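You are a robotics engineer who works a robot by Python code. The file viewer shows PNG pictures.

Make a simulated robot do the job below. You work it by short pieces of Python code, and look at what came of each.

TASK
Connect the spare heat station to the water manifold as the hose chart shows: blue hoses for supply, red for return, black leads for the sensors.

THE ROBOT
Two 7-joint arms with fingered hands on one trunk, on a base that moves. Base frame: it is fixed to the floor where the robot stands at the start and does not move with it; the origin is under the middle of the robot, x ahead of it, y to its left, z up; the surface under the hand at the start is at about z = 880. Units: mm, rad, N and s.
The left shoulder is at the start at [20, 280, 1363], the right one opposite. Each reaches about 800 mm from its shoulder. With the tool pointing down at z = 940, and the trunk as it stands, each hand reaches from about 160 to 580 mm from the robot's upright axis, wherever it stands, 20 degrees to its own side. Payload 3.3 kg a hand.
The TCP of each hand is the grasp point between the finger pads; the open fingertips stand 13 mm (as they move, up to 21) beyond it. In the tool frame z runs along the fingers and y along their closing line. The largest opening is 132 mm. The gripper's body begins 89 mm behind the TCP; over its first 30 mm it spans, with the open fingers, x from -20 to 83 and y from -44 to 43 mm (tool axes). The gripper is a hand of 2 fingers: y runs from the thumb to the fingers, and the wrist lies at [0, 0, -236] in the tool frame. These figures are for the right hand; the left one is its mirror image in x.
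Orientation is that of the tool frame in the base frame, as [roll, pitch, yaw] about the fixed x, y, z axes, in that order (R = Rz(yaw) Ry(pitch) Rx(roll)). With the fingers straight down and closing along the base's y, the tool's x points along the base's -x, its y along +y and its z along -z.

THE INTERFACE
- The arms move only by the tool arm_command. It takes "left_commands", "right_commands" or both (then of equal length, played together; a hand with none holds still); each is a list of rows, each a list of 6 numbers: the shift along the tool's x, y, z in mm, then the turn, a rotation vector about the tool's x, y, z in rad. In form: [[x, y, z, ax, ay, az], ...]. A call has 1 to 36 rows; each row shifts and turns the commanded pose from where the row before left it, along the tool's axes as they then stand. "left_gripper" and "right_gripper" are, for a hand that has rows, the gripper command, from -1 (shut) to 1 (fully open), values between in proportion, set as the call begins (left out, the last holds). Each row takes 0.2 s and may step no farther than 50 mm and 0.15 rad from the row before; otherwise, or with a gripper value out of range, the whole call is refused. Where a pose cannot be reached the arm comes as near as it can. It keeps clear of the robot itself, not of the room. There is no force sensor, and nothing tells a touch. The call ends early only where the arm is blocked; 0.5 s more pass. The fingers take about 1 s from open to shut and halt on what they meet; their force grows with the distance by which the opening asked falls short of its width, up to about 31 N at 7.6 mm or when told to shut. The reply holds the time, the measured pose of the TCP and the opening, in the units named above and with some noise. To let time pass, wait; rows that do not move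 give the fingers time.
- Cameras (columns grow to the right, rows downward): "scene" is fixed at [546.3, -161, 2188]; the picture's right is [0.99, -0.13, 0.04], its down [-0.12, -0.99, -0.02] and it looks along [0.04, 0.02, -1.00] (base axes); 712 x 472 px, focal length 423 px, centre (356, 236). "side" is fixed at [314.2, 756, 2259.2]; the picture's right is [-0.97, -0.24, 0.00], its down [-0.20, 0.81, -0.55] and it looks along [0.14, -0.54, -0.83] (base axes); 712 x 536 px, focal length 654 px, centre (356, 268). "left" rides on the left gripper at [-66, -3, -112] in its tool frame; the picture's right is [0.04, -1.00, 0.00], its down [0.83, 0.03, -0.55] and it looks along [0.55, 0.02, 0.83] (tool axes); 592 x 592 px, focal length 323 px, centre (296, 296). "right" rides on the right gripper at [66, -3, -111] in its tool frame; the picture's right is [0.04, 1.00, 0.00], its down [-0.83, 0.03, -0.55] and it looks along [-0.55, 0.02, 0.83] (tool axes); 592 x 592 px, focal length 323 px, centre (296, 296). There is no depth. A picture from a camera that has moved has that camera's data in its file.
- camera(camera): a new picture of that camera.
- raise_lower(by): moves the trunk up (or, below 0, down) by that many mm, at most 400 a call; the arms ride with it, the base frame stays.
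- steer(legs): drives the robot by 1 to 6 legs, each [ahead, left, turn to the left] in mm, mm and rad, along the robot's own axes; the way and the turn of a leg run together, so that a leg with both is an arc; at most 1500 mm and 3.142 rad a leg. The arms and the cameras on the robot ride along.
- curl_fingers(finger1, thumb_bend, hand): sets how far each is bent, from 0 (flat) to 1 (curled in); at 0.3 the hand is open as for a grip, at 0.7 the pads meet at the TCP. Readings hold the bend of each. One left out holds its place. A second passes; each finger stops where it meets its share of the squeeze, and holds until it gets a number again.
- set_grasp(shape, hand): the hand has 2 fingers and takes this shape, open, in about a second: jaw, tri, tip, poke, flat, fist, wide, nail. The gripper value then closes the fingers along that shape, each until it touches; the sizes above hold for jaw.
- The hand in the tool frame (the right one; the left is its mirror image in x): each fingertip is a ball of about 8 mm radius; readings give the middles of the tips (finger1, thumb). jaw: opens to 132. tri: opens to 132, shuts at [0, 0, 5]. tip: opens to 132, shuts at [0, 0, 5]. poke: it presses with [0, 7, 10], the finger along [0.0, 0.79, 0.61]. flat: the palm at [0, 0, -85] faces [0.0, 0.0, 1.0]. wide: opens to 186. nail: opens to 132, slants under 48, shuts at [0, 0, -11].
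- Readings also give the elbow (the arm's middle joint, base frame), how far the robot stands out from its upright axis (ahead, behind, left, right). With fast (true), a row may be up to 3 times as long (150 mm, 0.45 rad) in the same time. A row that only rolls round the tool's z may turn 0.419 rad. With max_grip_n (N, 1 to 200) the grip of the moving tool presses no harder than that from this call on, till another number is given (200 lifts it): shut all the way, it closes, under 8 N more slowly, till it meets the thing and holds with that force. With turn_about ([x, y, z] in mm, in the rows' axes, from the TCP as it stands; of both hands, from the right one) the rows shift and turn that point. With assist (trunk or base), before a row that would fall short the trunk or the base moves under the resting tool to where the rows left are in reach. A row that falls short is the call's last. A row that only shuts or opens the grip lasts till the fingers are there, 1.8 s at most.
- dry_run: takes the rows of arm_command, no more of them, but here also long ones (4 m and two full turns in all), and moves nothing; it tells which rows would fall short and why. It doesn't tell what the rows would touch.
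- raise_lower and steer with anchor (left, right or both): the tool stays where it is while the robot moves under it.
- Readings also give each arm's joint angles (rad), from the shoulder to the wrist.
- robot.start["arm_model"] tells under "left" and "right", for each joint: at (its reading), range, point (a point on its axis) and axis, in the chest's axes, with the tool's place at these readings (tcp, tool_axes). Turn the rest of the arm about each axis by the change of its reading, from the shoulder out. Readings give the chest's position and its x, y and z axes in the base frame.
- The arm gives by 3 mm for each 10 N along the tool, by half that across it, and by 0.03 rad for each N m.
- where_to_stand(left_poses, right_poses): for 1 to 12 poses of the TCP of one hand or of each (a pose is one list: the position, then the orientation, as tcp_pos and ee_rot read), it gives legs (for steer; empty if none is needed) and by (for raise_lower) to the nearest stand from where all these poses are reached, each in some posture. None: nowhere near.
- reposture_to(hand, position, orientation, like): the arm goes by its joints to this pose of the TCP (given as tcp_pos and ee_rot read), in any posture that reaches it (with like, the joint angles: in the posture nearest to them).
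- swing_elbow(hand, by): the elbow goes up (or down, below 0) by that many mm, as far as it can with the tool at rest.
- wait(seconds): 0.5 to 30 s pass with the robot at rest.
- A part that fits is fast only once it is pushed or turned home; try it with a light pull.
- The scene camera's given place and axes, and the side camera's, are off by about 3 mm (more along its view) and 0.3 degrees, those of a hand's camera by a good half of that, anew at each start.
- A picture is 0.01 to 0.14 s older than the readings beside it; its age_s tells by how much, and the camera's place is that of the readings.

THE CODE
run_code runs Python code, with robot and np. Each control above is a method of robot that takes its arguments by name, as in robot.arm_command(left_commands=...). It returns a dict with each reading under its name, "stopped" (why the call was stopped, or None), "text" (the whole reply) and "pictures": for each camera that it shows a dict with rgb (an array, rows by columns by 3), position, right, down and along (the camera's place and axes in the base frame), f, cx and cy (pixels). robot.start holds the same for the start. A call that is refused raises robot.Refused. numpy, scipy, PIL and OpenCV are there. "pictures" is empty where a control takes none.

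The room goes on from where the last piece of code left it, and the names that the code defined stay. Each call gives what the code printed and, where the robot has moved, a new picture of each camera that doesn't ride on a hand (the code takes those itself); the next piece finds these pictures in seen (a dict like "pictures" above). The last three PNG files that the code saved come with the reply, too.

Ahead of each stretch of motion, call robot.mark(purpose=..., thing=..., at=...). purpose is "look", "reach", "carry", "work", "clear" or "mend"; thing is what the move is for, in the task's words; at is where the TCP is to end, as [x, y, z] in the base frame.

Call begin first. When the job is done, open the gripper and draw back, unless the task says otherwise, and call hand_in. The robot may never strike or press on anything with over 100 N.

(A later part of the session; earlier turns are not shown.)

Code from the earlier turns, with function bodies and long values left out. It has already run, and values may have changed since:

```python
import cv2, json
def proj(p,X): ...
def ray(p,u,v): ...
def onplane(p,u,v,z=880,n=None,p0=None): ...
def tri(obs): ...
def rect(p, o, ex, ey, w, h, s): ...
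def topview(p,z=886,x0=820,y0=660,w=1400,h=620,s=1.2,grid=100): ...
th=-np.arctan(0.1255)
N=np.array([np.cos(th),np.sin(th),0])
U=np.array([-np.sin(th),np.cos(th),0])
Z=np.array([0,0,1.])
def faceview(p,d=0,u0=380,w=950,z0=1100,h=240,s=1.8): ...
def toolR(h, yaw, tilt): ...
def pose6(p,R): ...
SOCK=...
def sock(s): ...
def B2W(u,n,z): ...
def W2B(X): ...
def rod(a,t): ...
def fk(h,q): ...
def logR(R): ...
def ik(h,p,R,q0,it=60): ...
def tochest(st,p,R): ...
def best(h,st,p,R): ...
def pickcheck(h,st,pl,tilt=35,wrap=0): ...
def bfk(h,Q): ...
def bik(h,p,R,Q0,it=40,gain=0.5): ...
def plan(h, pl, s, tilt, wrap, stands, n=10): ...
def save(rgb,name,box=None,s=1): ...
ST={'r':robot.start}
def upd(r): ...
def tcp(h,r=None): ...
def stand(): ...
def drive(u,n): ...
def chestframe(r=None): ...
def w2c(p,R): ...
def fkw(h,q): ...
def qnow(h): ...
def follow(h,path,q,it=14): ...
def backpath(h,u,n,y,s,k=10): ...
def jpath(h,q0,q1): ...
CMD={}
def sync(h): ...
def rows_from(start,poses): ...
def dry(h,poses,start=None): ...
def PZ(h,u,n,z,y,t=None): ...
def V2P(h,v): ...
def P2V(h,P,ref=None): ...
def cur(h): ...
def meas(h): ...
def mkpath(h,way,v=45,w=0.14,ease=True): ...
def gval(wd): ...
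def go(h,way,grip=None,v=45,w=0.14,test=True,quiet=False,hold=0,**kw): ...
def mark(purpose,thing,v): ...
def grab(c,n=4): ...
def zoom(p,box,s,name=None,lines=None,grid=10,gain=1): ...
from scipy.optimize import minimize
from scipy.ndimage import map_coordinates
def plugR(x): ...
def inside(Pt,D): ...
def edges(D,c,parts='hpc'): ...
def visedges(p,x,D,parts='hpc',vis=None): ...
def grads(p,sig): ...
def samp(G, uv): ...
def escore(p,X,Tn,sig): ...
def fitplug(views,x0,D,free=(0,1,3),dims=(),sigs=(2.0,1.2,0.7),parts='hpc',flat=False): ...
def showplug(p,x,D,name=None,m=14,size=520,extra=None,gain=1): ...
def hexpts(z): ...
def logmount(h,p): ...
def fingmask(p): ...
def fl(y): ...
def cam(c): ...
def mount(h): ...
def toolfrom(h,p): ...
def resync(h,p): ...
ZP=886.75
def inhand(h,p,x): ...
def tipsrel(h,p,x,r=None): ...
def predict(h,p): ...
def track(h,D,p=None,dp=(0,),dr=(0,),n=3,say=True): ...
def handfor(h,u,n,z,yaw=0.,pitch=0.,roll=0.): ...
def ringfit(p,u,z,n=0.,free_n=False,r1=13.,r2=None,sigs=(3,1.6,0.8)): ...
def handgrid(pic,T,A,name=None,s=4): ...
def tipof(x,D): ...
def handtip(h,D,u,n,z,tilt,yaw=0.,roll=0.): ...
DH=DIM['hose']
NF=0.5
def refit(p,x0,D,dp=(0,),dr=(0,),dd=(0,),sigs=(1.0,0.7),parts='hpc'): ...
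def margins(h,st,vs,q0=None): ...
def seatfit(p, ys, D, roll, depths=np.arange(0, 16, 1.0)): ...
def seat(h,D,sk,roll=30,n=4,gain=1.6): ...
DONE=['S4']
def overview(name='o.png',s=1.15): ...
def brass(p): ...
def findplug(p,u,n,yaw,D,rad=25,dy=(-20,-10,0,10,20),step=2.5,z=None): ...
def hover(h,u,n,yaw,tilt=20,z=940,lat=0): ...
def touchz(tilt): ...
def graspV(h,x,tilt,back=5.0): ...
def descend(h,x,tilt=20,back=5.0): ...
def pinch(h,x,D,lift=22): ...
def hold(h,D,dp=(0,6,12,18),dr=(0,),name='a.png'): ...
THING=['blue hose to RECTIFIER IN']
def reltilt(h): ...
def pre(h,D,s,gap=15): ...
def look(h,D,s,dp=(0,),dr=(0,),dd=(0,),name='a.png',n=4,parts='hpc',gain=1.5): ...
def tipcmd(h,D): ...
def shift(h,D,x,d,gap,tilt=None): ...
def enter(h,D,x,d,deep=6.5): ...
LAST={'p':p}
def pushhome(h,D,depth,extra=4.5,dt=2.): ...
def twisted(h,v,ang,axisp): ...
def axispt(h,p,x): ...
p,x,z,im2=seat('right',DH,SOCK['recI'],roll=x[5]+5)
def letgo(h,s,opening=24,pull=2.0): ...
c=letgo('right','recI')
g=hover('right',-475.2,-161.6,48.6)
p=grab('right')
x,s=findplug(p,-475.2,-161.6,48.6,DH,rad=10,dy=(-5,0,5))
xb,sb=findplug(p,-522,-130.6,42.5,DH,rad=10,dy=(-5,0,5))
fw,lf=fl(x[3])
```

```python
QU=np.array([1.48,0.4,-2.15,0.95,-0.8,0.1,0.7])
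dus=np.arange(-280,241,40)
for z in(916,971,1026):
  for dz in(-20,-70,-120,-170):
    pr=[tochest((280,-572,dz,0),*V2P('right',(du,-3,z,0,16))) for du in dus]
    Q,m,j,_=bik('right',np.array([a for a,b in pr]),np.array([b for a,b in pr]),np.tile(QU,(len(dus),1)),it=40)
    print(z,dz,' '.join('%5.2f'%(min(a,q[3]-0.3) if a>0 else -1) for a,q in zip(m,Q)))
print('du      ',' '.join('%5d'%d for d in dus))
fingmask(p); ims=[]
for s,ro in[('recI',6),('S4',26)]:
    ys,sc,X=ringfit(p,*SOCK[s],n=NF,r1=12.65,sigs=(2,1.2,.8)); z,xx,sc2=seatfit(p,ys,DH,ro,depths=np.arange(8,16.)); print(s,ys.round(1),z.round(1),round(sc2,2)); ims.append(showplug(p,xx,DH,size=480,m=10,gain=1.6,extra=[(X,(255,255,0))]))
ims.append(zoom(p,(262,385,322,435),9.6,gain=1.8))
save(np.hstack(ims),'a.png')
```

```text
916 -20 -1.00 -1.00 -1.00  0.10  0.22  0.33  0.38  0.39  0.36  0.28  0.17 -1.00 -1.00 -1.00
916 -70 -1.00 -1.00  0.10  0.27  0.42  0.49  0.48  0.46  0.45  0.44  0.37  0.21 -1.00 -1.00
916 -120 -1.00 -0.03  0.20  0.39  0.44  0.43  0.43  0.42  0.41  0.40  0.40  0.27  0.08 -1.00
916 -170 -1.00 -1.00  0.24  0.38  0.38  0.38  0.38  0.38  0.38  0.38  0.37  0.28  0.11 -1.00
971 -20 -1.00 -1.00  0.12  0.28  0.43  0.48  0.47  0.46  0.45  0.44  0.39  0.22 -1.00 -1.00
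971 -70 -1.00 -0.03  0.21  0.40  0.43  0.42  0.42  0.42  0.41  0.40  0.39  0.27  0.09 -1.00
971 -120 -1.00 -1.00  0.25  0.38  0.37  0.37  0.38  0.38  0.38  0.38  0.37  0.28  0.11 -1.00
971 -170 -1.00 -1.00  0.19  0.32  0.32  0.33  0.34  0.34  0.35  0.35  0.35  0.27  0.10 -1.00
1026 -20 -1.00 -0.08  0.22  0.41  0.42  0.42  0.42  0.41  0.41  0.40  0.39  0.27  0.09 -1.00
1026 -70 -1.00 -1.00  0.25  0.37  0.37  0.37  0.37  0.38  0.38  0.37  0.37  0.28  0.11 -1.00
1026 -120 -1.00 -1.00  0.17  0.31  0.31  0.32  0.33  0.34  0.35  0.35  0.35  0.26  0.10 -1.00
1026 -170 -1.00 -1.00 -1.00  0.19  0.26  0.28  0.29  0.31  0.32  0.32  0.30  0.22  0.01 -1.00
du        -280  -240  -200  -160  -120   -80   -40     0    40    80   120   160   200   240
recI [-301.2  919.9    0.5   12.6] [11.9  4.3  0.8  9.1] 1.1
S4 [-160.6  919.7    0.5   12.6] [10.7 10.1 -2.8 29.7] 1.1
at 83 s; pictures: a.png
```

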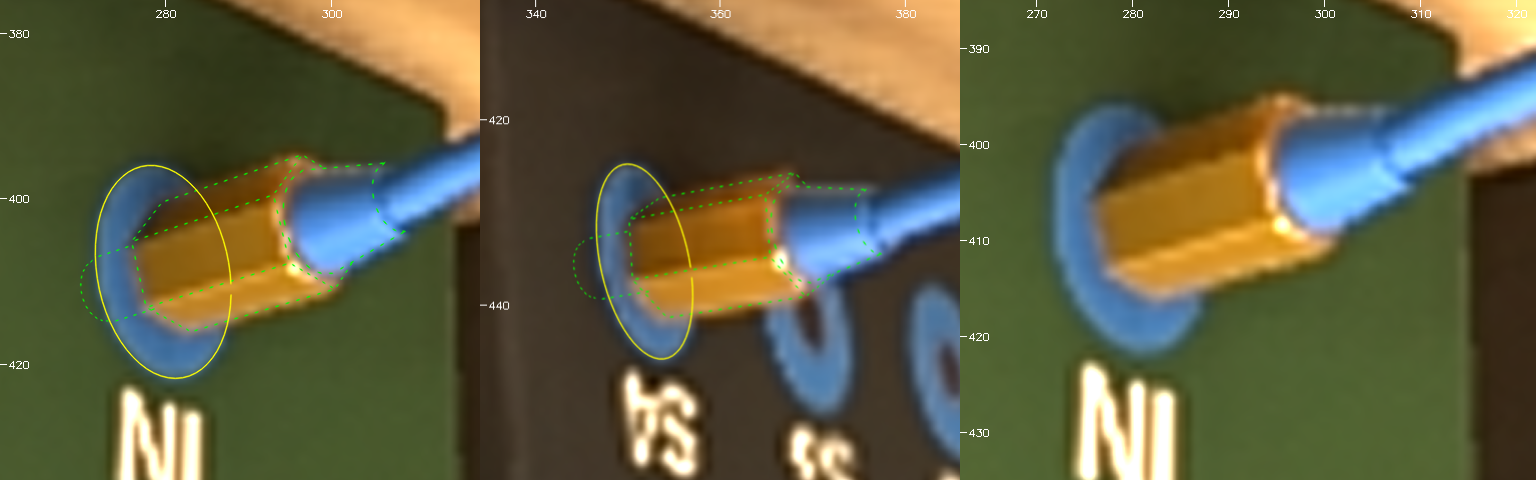

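```python
def drive(u,n=-572,anchor=None):
    x_,y_,hd=ST['r']['robot x, y, heading']; d=B2W(u,n,0)-[x_,y_,0]; dt=th-hd
    if abs(dt)<0.015: dt=0.
    v=rod(Z,-hd-dt/2)@d; a={'anchor':anchor} if anchor else {}
    r=upd(robot.steer(legs=[[float(v[0]),float(v[1]),float(dt)]],**a)); sync('left');sync('right'); print('stand',np.round(stand(),2)); return r
def trunk(dz,anchor=None):
    a={'anchor':anchor} if anchor else {}
    r=upd(robot.raise_lower(by=float(dz-stand()[2]),**a)); sync('left');sync('right'); print('stand',np.round(stand(),2)); return r
drive(-5,anchor='right'); trunk(-105,anchor='right'); print(meas('right').round(1),qnow('right').round(2))
p=grab('right'); resync('right',p)
x,s=findplug(p,-478,-161.8,47.2,DH,rad=8,dy=(-4,0,4)); print(x.round(1),s)
print(dry('right',[V2P('right',v) for v in[graspV('right',x,20),(-480,-130,925,40,20),(-449,-50,915,0,15),(-449,0,916,0,16)]]))
def descend(h,x,tilt=20,back=6.5,lat=0.,opening=None):
    g=graspV(h,x,tilt,back); g[:2]+=fl(x[3])[1]*lat; mid=g.copy(); mid[2]=g[2]+22
    mark('reach',THING[0],g)
    return go(h,[mid,g],v=22,w=0.12,grip=None if opening is None else gval(opening))
THING[0]='blue hose for TRANSFORMER IN'
r=descend('right',x,lat=2.0)
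p1=fingmask(grab('right',3)); x1,_,s=fitplug([p1],x,DH,sigs=(2,1.2,.7)); print(x1.round(1),round(s,2),tipsrel('right',p1,x1)); 
save(zoom(p1,(120,190,400,370),3,grid=50),'a.png')
```

```text
stand [  -2.9  -570.78  -16.3     0.01]
stand [  -2.69 -570.71 -103.4     0.01]
[-472.2 -161.   939.4   48.4   20.1    0.3] [ 1.82  1.27 -2.02  1.54 -1.05  0.26 -0.53]
[-478.8 -160.8  886.8   47.2    0.    -2.3] 0.8543512785848583
every row is in reach
right 4 rows; cmd [-479.1 -164.5  878.4   47.2   20.     0. ] err [-0.41  1.9   1.08 -0.03 -0.06  0.03] w 25.4 q [ 1.63  1.24 -2.04  1.46 -0.85  0.25 -0.54]
[-475.9 -159.7  886.8   47.3    0.    -2.3] 0.85 [[-7.4, 20.3, 4.0], [-7.2, -20.8, 4.4]]
at 90 s; pictures: scene, side, a.png
```

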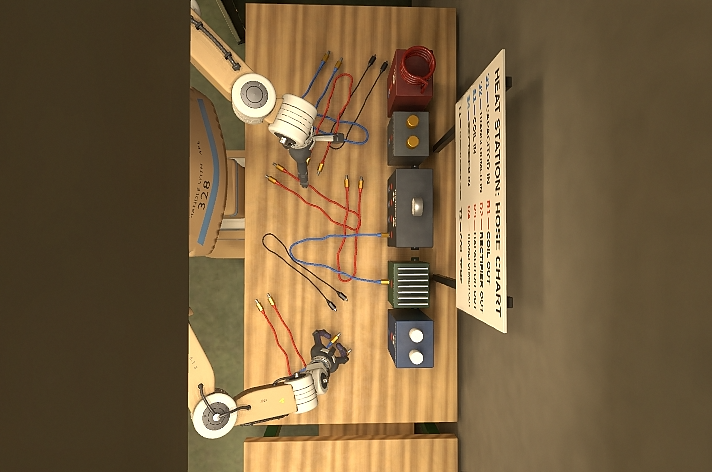

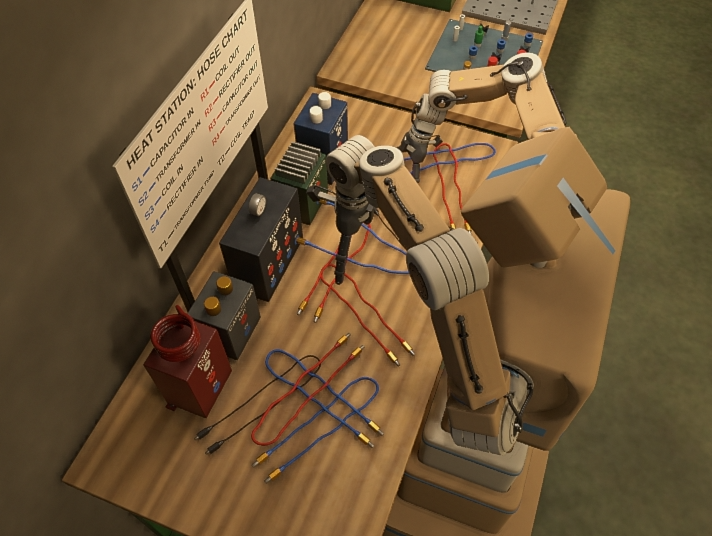

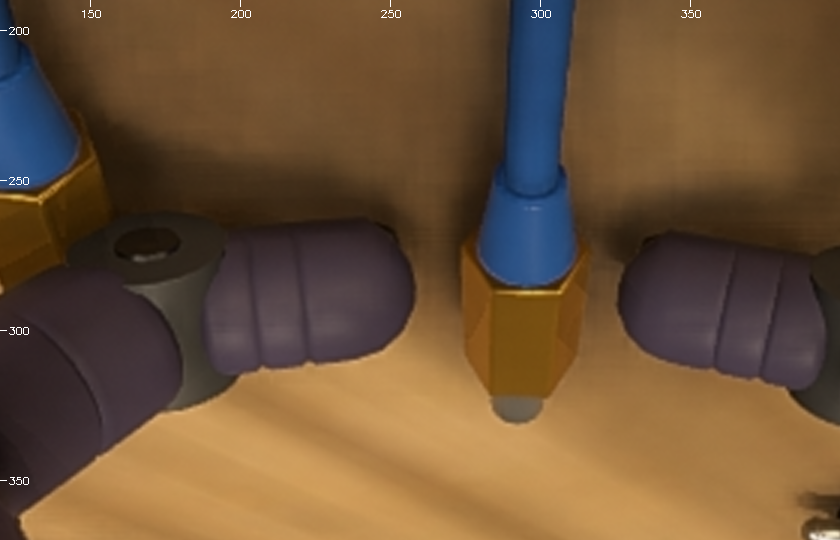

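```python
def sep(h): t=ST['r'][h+'_fingertips']; return t[0][1]-t[1][1]
THING[0]='blue hose to TRANSFORMER IN'
p,x,im0=pinch('right',x1,DH)
assert sep('right')>20
resync('right',p)
g=pre('right',DH,'traI'); v=cur('right'); print(g.round(1))
mark('carry',THING[0],g)
r=go('right',[(v[0]+10,v[1]+20,918,38,19),(g[0]-3,g[1]-22,g[2]+4,g[3]+4,g[4]),g],v=28,w=0.11,grip=-1,max_grip_n=18); print(sep('right'))
p,x,d,im=look('right',DH,'traI',dp=(0,8),dr=(-15,0,15))
save(np.hstack([im0,im]),'a.png')
```

```text
right 4 rows; cmd [-479.1 -164.5  900.4   47.2   20.     0. ] err [ 0.28  1.81 -0.12 -0.03 -0.06  0.03] w 10.2 q [ 1.69  1.26 -2.02  1.5  -0.93  0.24 -0.54]
sep 26.8 26.1
held: plug [-478.2 -161.4  906.4   46.6    9.1   -1.5] score 1.02 rel tilt 10.9 rel yaw -0.7 tips [-5.1  0.5  6.4]
[-447.5  -43.2  914.6    0.7   15.     0. ]
right 10 rows; cmd [-447.5  -43.2  914.6    0.7   15.     0. ] err [-0.39  2.18 -1.54  0.02  0.18  0.09] w 7.2 q [ 1.64  0.79 -1.94  1.11 -1.04  0.09  0.36]
24.700000000000003
score 0.92 tip-hole [  0.4 -15.5   4.9] yaw 1.0 pitch 15.0 roll 0 rel 0.1 tips [-4.7  0.5  7.2] ring [-448.9  920.6] -0.3 1.12 hand [-447.   -43.8  914.2    0.8   15.1    0.1]
at 95 s; pictures: scene, side, a.png
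```

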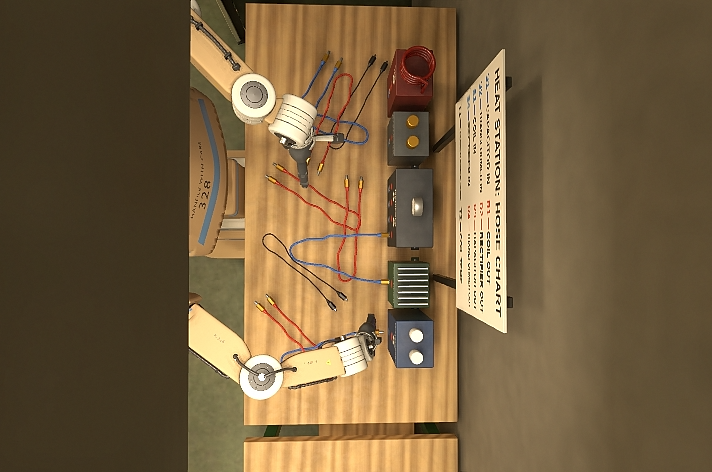

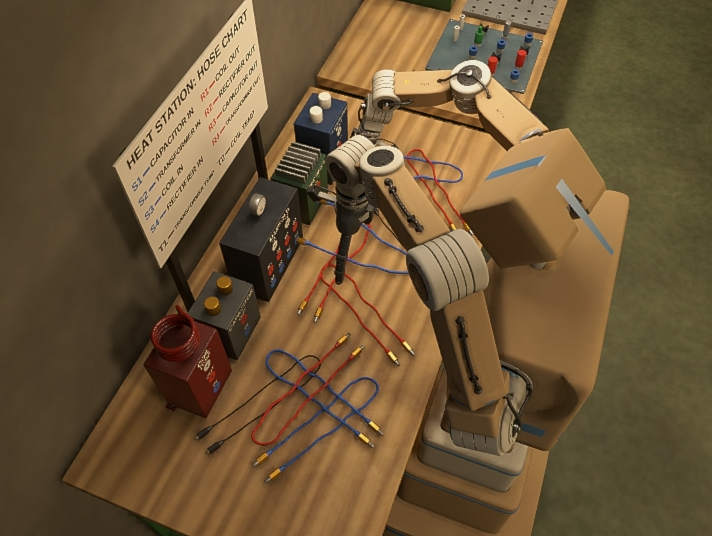

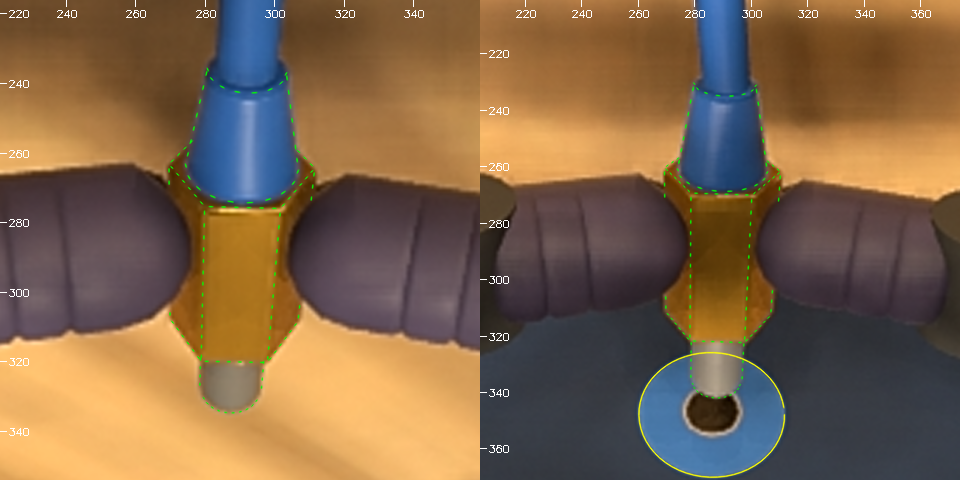

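```python
g=shift('right',DH,x,d,2.0,tilt=7.5)
mark('work','blue hose into TRANSFORMER IN',g+[0,16,0,0,0,0])
r=go('right',[g+[0,-5,0,0,0,0],g],v=6,w=0.07,hold=1,grip=-1,max_grip_n=11)
p,x,d,im=look('right',DH,'traI',dd=(-1.5,0,1.5)); LAST['p']=p
if abs(d[0])<1.5 and abs(d[2])<2 and -5<d[1]<0:
    r=enter('right',DH,x,d,deep=7.5)
    p,x,z,im1=seat('right',DH,SOCK['traI'],roll=x[5]); im=np.hstack([im,im1])
save(im,'a.png')
```

```text
right 6 rows; cmd [-447.4  -31.   913.5   -0.3    7.5    0. ] err [ 0.19 -0.17 -1.    0.01 -0.05 -0.2 ] w 8.1 q [ 1.61  0.48 -2.11  0.56 -1.15  0.43  0.2 ]
score 0.85 tip-hole [ 0.4 -3.8  0.8] yaw 0.0 pitch 6.3 roll -2 rel 1.1 tips [-3.7  1.   5. ] ring [-450.4  921.2] 1.5 1.11 hand [-447.5  -31.   912.3   -0.1    7.4   -0.2]
right 6 rows; cmd [-447.7  -19.7  915.7   -0.3    7.5    0. ] err [-0.98 -2.32  0.2  -0.09  0.06 -0.09] w 7.9 q [ 1.59  0.38 -2.29  0.4  -1.09  0.62  0.23]
depth 3.2 yaw 0.6 pitch -2.0 roll -0 score 0.83 tips [-2.6  1.2  4.9] ring [-449.8  920.8] 0.85 hand [-447.4  -22.7  915.5   -0.3    7.5   -0.1]
at 98 s; pictures: scene, side, a.png
```

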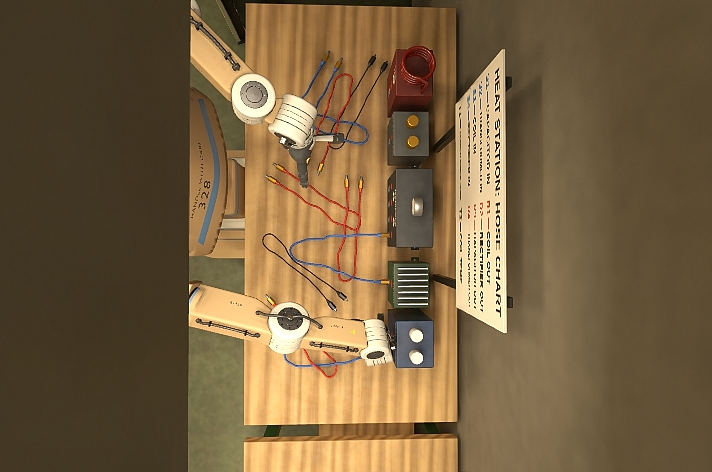

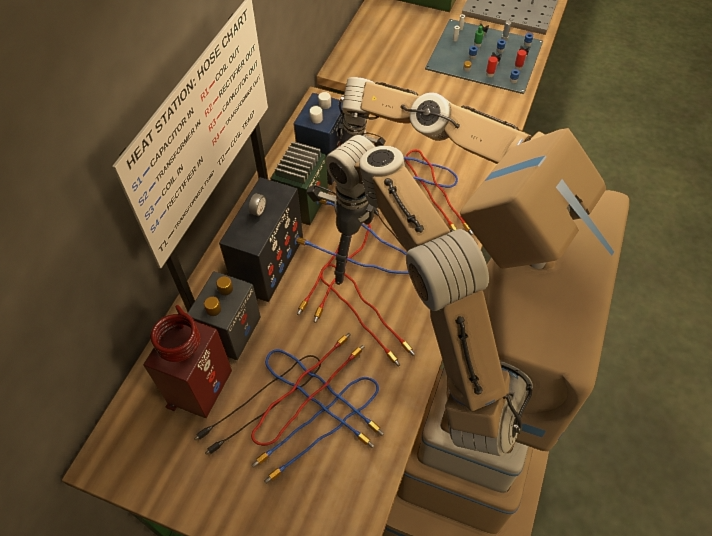

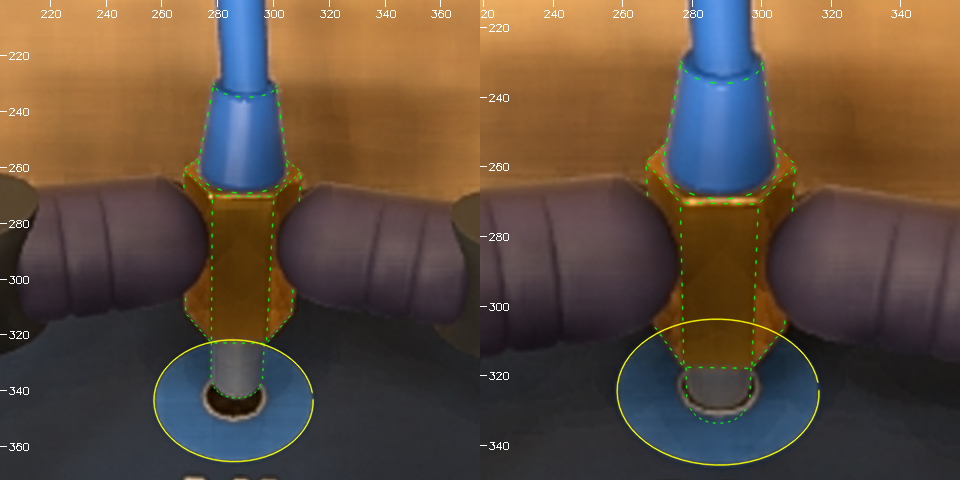

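```python
r=go('right',[cur('right')+[0,1.0,-0.3,0,7.5,0]],w=0.06)
p,x,z,im1=seat('right',DH,SOCK['traI'],roll=x[5])
def pushhome(h,D,depth,pitch=0.,extra=5.5,up=1.2,grip=200):
    c=cur(h); lag=max(0,c[1]-meas(h)[1]-1)
    dz=np.clip(np.radians(pitch)*22,-1.5,1.5)
    return go(h,[c+[0,2,dz,0,0,0],c+[0,D['pl']-depth+extra-lag,dz+up,0,0,0]],v=3.2,hold=1,grip=-1,max_grip_n=grip)
r=pushhome('right',DH,z[0],z[2]); print(r['right_fingertips'])
p,x,z,im2=seat('right',DH,SOCK['traI'],roll=x[5]); save(np.hstack([im1,im2]),'a.png')
```

```text
right 4 rows; cmd [-447.7  -18.7  915.4   -0.3   15.     0. ] err [-0.09 -1.82 -0.4  -0.33  0.13 -0.09] w 7.4 q [ 1.59  0.69 -1.84  0.88 -1.1   0.1   0.26]
depth 3.7 yaw -0.1 pitch -0.3 roll 2 score 0.83 tips [-2.3  1.   3.8] ring [-449.2  922. ] 0.91 hand [-446.7  -21.   916.    -0.5   15.1   -0.1]
right 7 rows; cmd [-447.7   -3.7  916.5   -0.3   15.     0. ] err [-0.6  -6.42 -2.68 -0.22 -0.33  0.09] w 5.1 q [ 1.58  0.6  -1.89  0.7  -1.1   0.19  0.2 ]
[[-0.3, 10.9, -10.5], [0.2, -12.3, -11.4]]
depth 9.7 yaw -0.9 pitch 1.9 roll -3 score 0.76 tips [2.3 2.  0. ] ring [-451.6  923.7] 0.38 hand [-448.7  -10.7  912.7   -0.6   14.7   -0.1]
at 101 s; pictures: scene, side, a.png
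```

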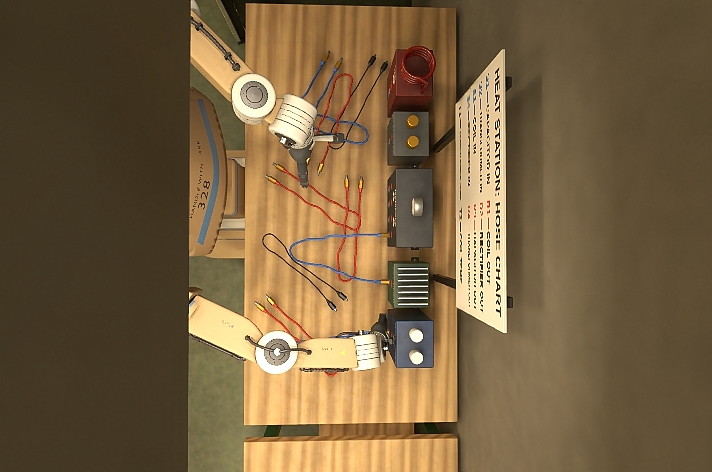

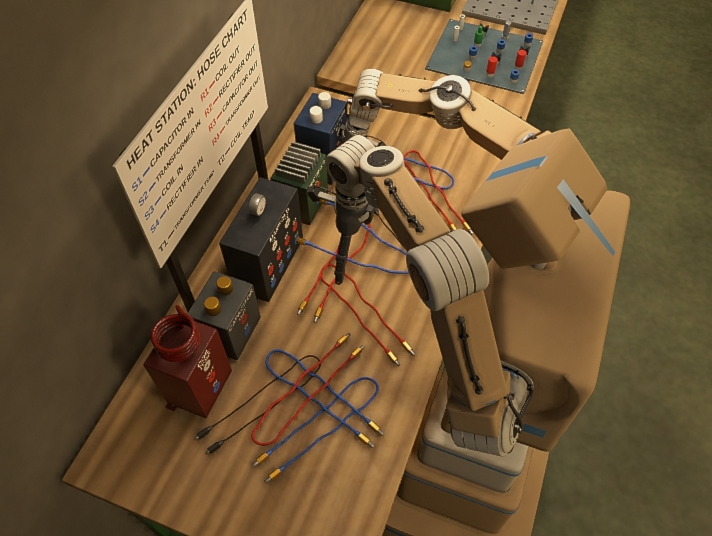

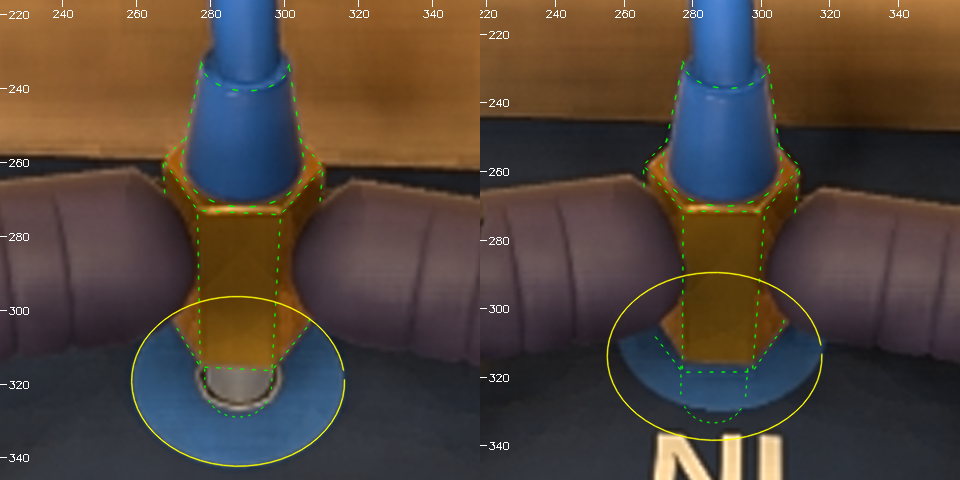

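```python
def ringcol(s): return 'b' if s[0]=='S' or s[-1]=='I' else 'r' if s[0]=='R' or s[-1]=='O' else 'w'
def ringfit2(p,s,free_n=False,y0=None,rad=4.5):
    I=np.log(p['rgb']+10); col=ringcol(s)
    ch=(I[...,2]*1.0-0.45*I[...,0]) if col=='b' else (I[...,0]-0.55*I[...,1]) if col=='r' else I[...,2]
    ch=cv2.GaussianBlur(ch.astype(np.float32),(0,0),0.6)[...,None]
    a=np.linspace(0,2*np.pi,90,endpoint=False); e=np.cos(a)[:,None]*U+np.sin(a)[:,None]*Z
    bad=cv2.dilate(p['fing']|(brass(p) if col!='r' else 0),np.ones((3,3),np.uint8))
    def ring(y,r=12.65): return B2W(y[0],y[2],y[1])+r*e
    def okm(y):
        uv=proj(p,ring(y)); return (map_coordinates(bad,[uv[:,1]-.5,uv[:,0]-.5],order=0)==0)&((np.sin(a)>-0.35)|(np.abs(np.cos(a))>0.7))
    def sc(y,w,ok): return np.tanh((samp(ch,proj(p,ring(y,12.65-w)))-samp(ch,proj(p,ring(y,12.65+w))))[ok,0]/0.9).mean()
    y=np.array([*SOCK[s],NF]) if y0 is None else np.array(y0[:3]); ok=okm(y); g=np.arange(-rad,rad+.1,.75)
    y=max((y+[i,j,0] for i in g for j in g),key=lambda yy:sc(yy,.9,ok)); ok=okm(y); k=3 if free_n else 2
    for w in(.7,.4):
        o=minimize(lambda d:-sc(y+np.r_[d,np.zeros(3-k)],w,ok),np.zeros(k),method='Nelder-Mead',options=dict(initial_simplex=np.vstack([np.zeros(k),np.eye(k)*.4]),xatol=.01,fatol=1e-5)); y[:k]+=o.x
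    return np.r_[y,12.65],-o.fun,ring(y)
def seat(h,D,s,roll=30,n=4,gain=1.6,p=None):
    p=p or fingmask(grab(h,n)); ys,sc,X=ringfit2(p,s); z,x,s_=seatfit(p,ys,D,roll,depths=np.arange(0,D['pl']+2,1.)); tv=P2V(h,toolfrom(h,p))
    print('depth %.1f yaw %.1f pitch %.1f roll %.0f'%tuple(z),'score %.2f'%s_,'tips',np.mean(tipsrel(h,p,x),0).round(1),'ring',ys[:2].round(1),round(sc,2),'hand',tv.round(1))
    return p,x,z,showplug(p,x,D,size=420,m=18,gain=gain,extra=[(X,(255,255,0))])
p,x,z,im2=seat('right',DH,'traI',roll=0); save(im2,'a.png')
```

```text
depth 12.7 yaw 0.4 pitch 0.6 roll 2 score 0.88 tips [-0.6  1.6  3.6] ring [-450.9  919.8] 0.38 hand [-448.7  -10.7  912.7   -0.6   14.7   -0.1]
at 101 s; pictures: a.png
```

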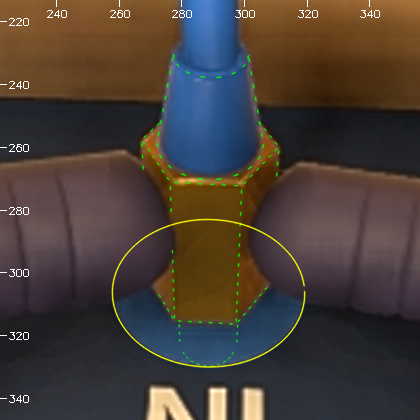

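```python
def confirm(h,D,s,z,x,tries=3,maxlag=9.5):
    for i in range(tries):
        lag=cur(h)[1]-meas(h)[1]; d0=z[0]; step=float(np.clip(maxlag-lag,0,2.2 if d0>D['pl']-2 else 3))
        dz=np.clip(np.radians(z[2])*22,-1.2,1.2); du=np.clip(np.radians(z[1])*22,-1,1)
        r=go(h,[cur(h)+[du,step,dz,0,0,0]],v=3,hold=1)
        p,x,z,im=seat(h,D,s,roll=x[5])
        if z[0]>D['pl']-1.7 and z[0]-d0<0.7: return True,z,im
    return False,z,im
ok,z,im=confirm('right',DH,'traI',z,x,maxlag=8.5); print(ok)
if ok:
    c=letgo('right','traI')
    r=go('right',[c+[0,-8,25,0,0,0],c+[-20,-70,70,8,4,0]],v=35)
    p=grab('right'); im=np.hstack([im,cv2.resize(p['rgb'],(420,420))])
save(im,'a.png'); overview();
```

```text
right 2 rows; cmd [-447.6   -1.6  916.7   -0.3   15.     0. ] err [-0.64 -8.41 -2.71 -0.31 -0.45 -0.03] w 5.0 q [ 1.58  0.58 -1.89  0.68 -1.1   0.2   0.2 ]
depth 13.2 yaw 0.2 pitch 0.2 roll 3 score 0.90 tips [-0.5  1.7  3.1] ring [-450.6  920.2] 0.37 hand [-448.2   -9.9  912.8   -0.7   14.5    0. ]
True
pull: hand moved [ 0.2 -0.3 -0.6] lag 2.2
right 5 rows; cmd [-467.2  -80.6  984.3    7.7   19.     0. ] err [-1.91  1.06 -0.8  -0.3   0.02 -0.25] w 24.9 q [ 1.74  1.05 -1.74  1.42 -1.23 -0.    0.24]
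at 106 s; pictures: scene, side, a.png, o.png
```

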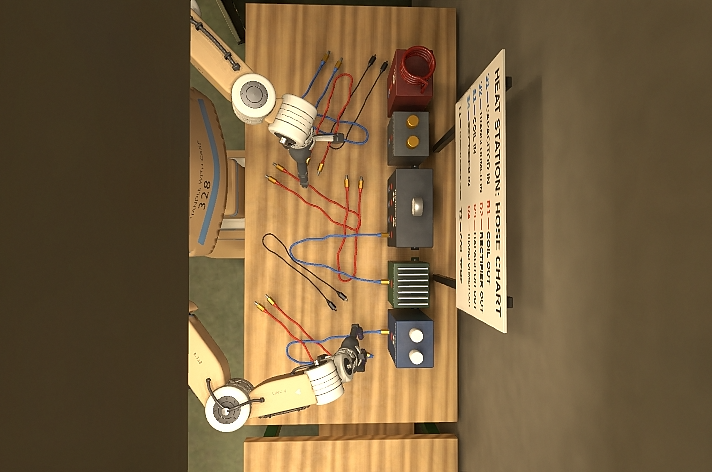

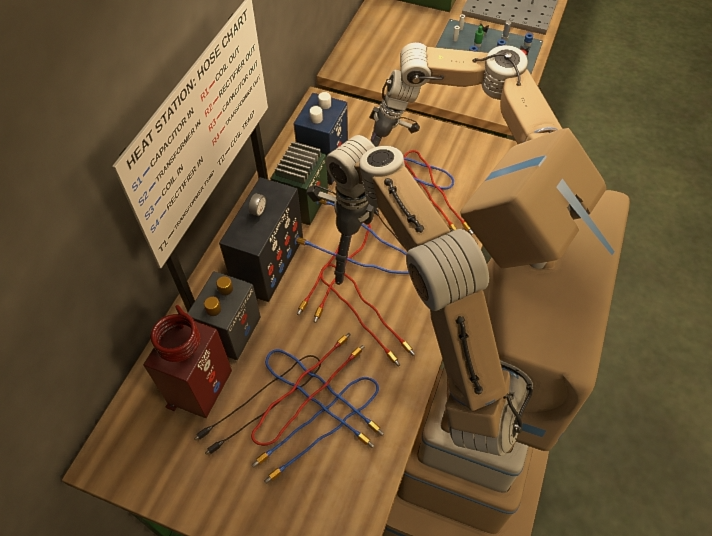

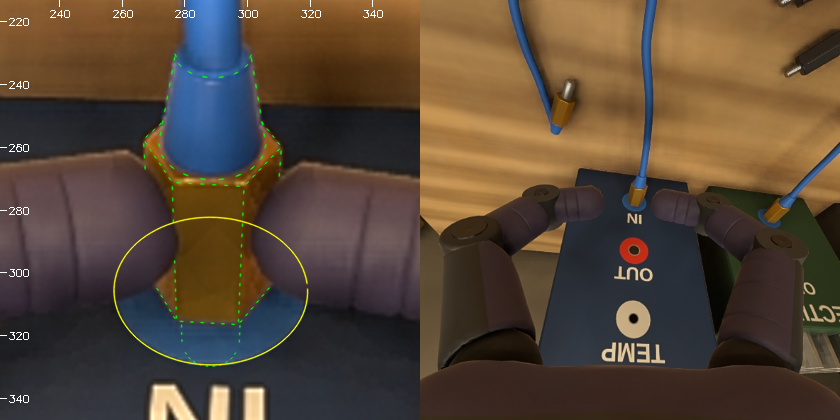

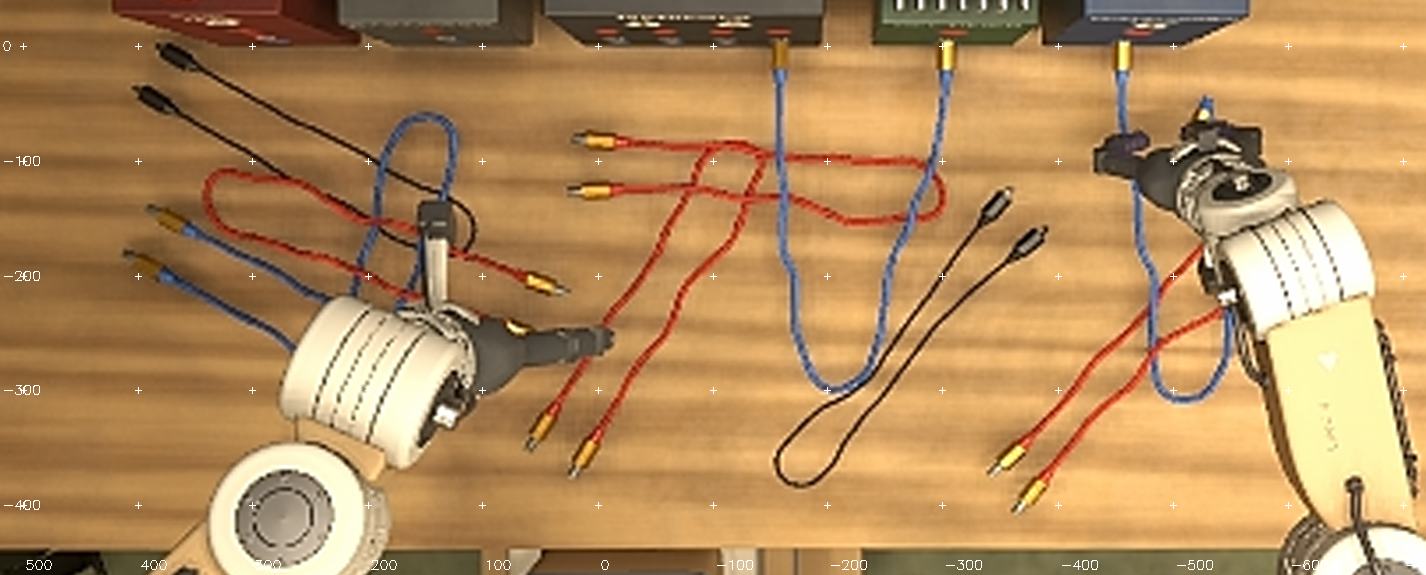

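```python
zoom(p,(90,0,300,260),4,'a.png',grid=20)
print(W2B(onplane(p,203,157,ZP)).round(1),W2B(onplane(p,213,118,ZP)).round(1),W2B(onplane(p,191,186,ZP)).round(1))
sd=grab('side',4); zoom(sd,(330,90,480,240),6,'b.png',grid=20);
```

```text
[-522.8  -64.6  886.8] [-516.   -88.5  886.8] [-531.7  -42.8  886.8]
at 106 s; pictures: a.png, b.png
```

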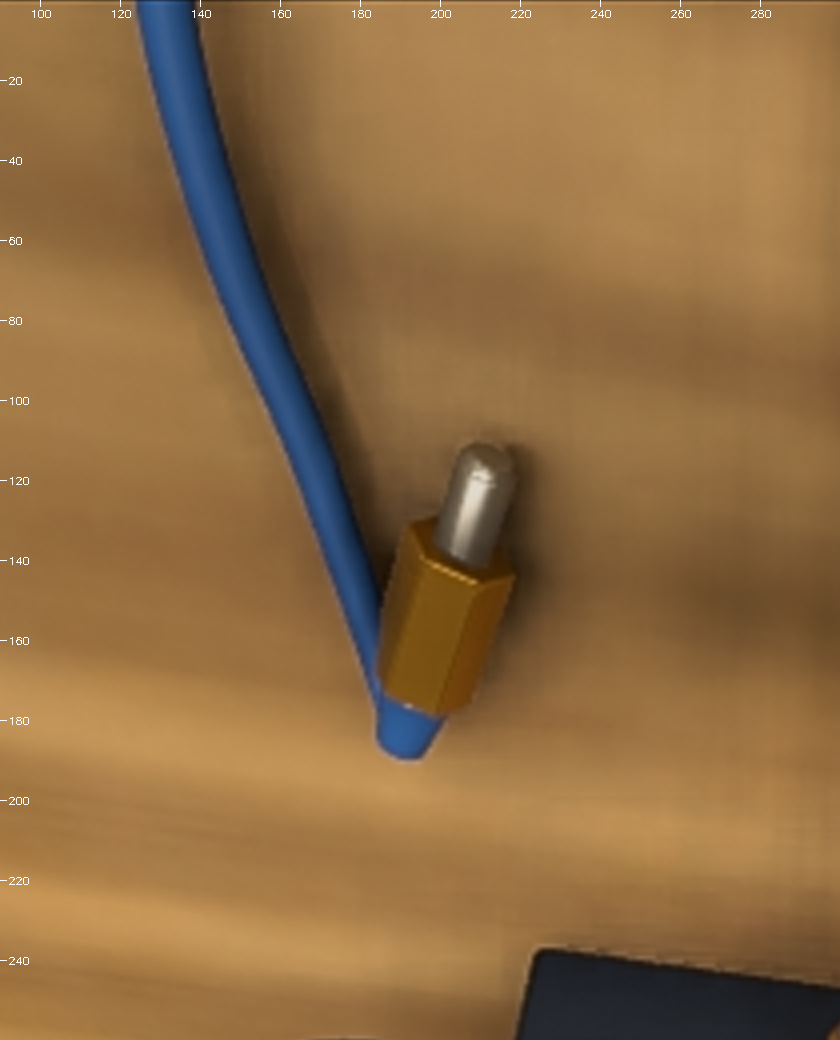

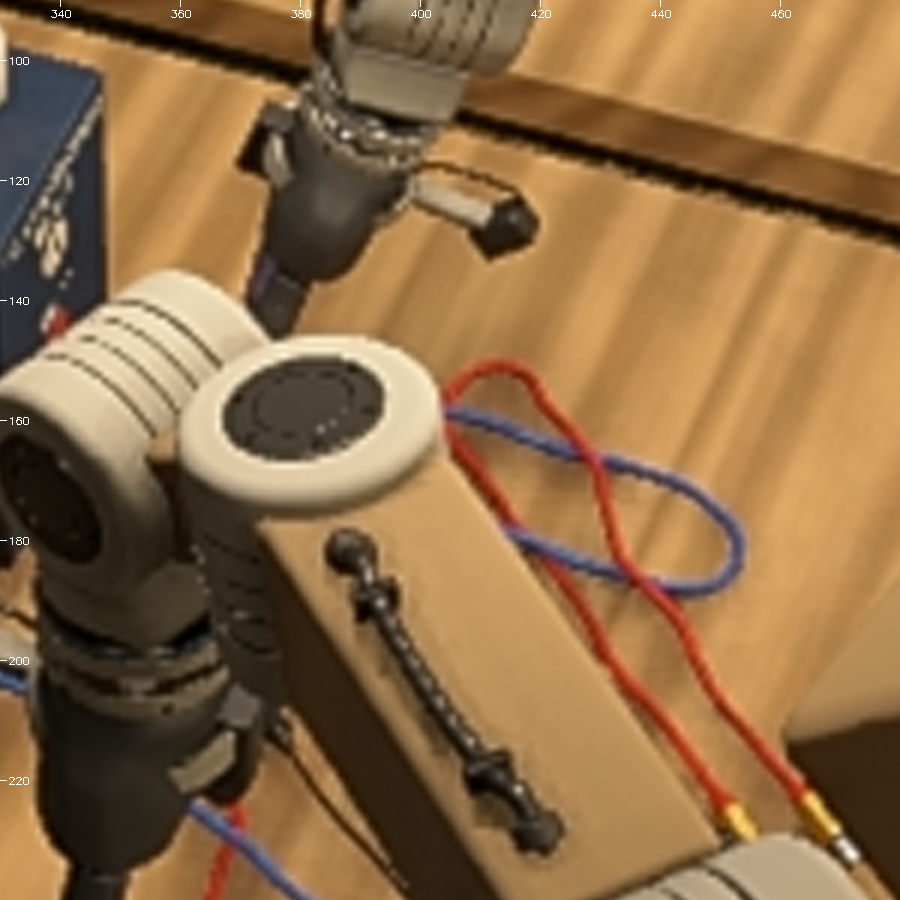

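```python
resync('right',p)
mark('mend','blue hose for S2',(-558,-285,925))
r=go('right',[(-520,-200,975,5,12),(-558,-285,925,0,10)],grip=gval(76)); print(r['right_fingertips'])
p=grab('right')
def handtop(p,u0,n0,w,hh,z=883,s=3,name=None,marks=()):
    im=rect(p,B2W(u0,n0,z),-U,-N,w,hh,s).astype(np.uint8).copy()
    for u in range(int(np.ceil((u0-w)/20))*20,int(u0)+1,20):
        if u%40==0: cv2.putText(im,str(u),(int((u0-u)*s)-12,12),0,.38,(255,255,255),1)
        for n in range(int(np.ceil((n0-hh)/20))*20,int(n0)+1,20): cv2.drawMarker(im,(int((u0-u)*s),int((n0-n)*s)),(255,255,255),0,4,1)
    for n in range(int(np.ceil((n0-hh)/40))*40,int(n0)+1,40): cv2.putText(im,str(n),(2,int((n0-n)*s)+4),0,.38,(255,255,255),1)
    for u,n in marks: cv2.circle(im,(int((u0-u)*s),int((n0-n)*s)),int(8*s),(0,255,0),1)
    if name: save(im,name)
    return im
handtop(p,-420,-20,220,330,s=2.6,name='a.png');
```

```text
right 7 rows; cmd [-558. -285.  925.    0.   10.    0.] err [ 1.38 -3.23 -1.2   0.46 -0.15  0.26] w 75.9 q [ 1.65  1.65 -1.75  1.86 -1.3  -0.07  0.19]
[[-0.2, 46.5, 5.3], [0.2, -46.2, 5.2]]
at 108 s; pictures: scene, side, a.png
```

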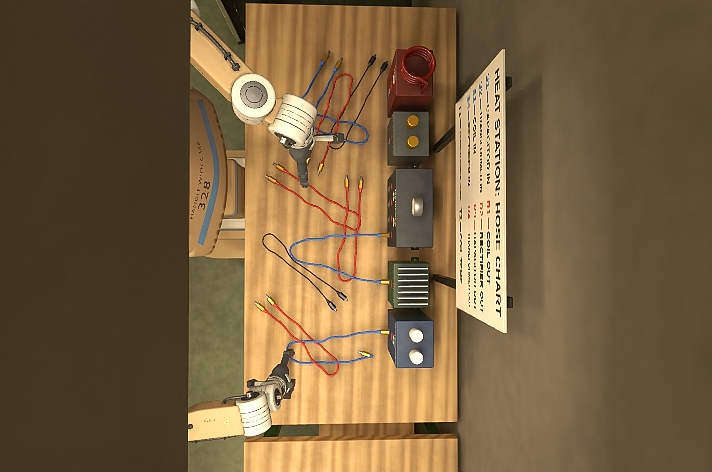

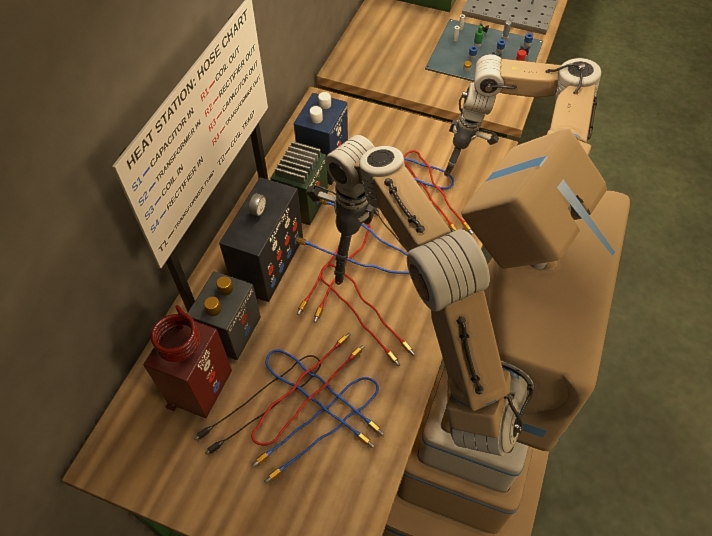

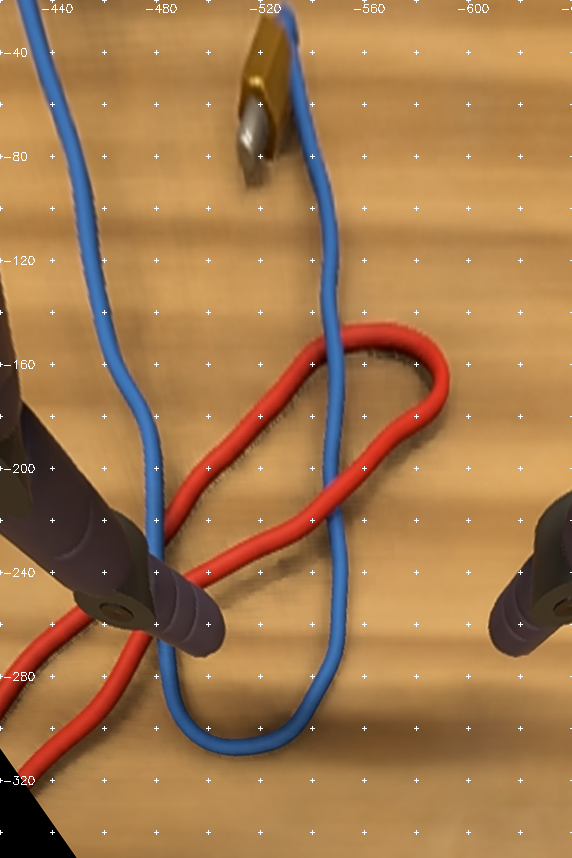

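```python
resync('right',p)
r=go('right',[(-559,-286,910,0,10),(-559,-287,896.3,0,10)],v=15)
mark('mend','blue hose for S2',(-559,-338,896))
r=go('right',[(-559,-338,896.3,0,10)],v=14)
r=go('right',[(-559,-332,915,0,11),(-550,-200,965,15,18),(-538,-125,950,25,20)],v=40)
p=grab('right'); resync('right',p); handtop(p,-420,0,220,240,s=2.6,name='a.png');
```

```text
right 2 rows; cmd [-559.  -287.   896.3    0.    10.     0. ] err [-0.3  -0.09 -1.4   0.01  0.26  0.32] w 75.9 q [ 1.58  1.64 -1.81  1.82 -1.16 -0.09  0.17]
right 5 rows; cmd [-559.  -338.   896.3    0.    10.     0. ] err [-1.96  0.73 -0.2  -0.61  0.43  0.03] w 76.4 q [ 1.62  1.82 -1.84  1.97 -1.18 -0.13  0.14]
right 8 rows; cmd [-538. -125.  950.   25.   20.    0.] err [-3.15  1.83  0.4  -0.29 -0.   -0.02] w 76.2 q [ 1.72  1.23 -1.83  1.27 -1.12  0.2  -0.34]
at 112 s; pictures: scene, side, a.png
```

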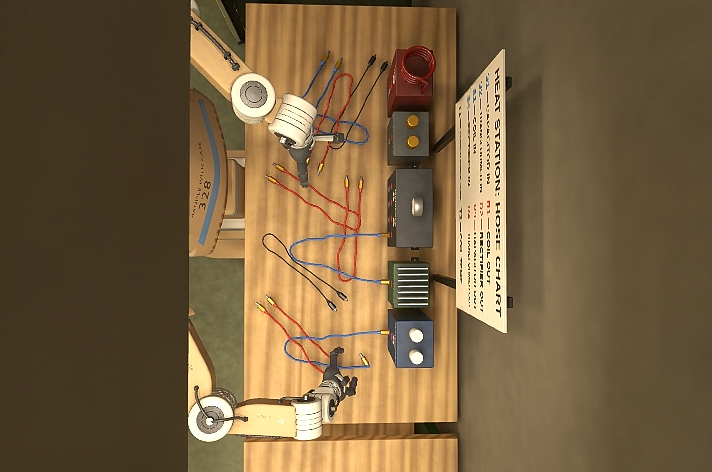

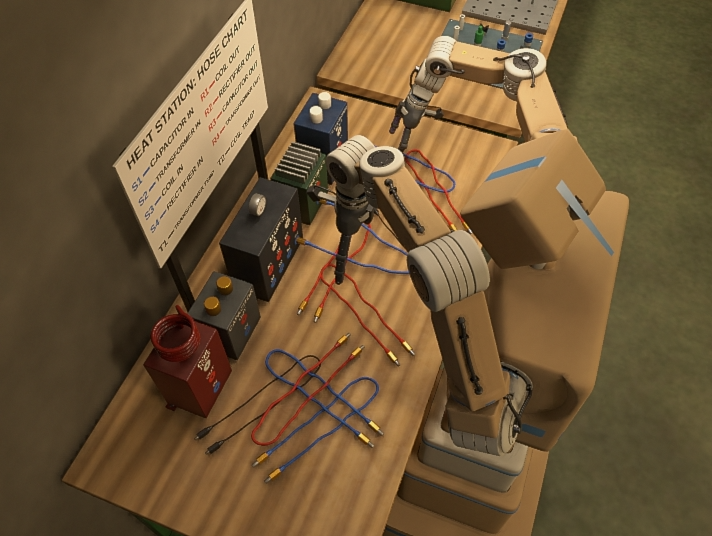

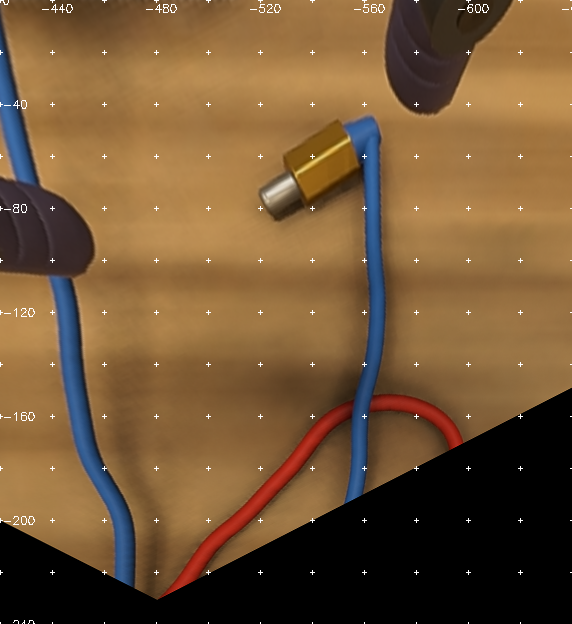

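```python
x,s=findplug(p,-543,-63,128,DH,rad=10,dy=(-10,0,10)); print(x.round(1),s)
yw=52; fw,lf=fl(yw); o=x[:2]-np.array([-543,-63])
def fing(u,n,z): return [*(np.array([u,n])+o+lf*46.2-fw*1.4),z,yw,15,0]
way1=[fing(-546,-36,925),fing(-545,-33,895.8)]; way2=[fing(-562,-57,895.8),fing(-567,-80,895.8)]
print(dry('right',[V2P('right',v) for v in way1+way2]))
mark('mend','blue hose for S2',way2[-1])
r=go('right',way1,v=22,w=0.12)
r=go('right',way2,v=12)
c=cur('right'); r=go('right',[c+[-3,3,18,0,0,0],[-545,-82,945,60,18,0]],v=30)
p=grab('right'); resync('right',p); handtop(p,-420,0,220,240,s=2.6,name='a.png');
```

```text
[-544.6  -67.1  886.8  123.3    0.     3.7] 1.062805647585903
every row is in reach
right 7 rows; cmd [-519.3  -74.3  895.8   52.    15.     0. ] err [ 0.36  0.78 -0.2  -0.06 -0.1   0.03] w 76.2 q [ 1.56  0.67 -2.24  0.46 -1.    0.8  -0.86]
right 6 rows; cmd [-541.3 -121.3  895.8   52.    15.     0. ] err [ 0.67  1.02  0.4  -0.06 -0.1   0.03] w 76.1 q [ 1.58  0.95 -1.97  0.8  -1.11  0.49 -0.95]
right 4 rows; cmd [-545.  -82.  945.   60.   18.    0.] err [ 0.45  1.58  0.4   0.18 -0.01 -0.03] w 76.1 q [ 1.64  0.68 -2.55  0.39 -0.83  1.14 -0.89]
at 118 s; pictures: scene, side, a.png
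```

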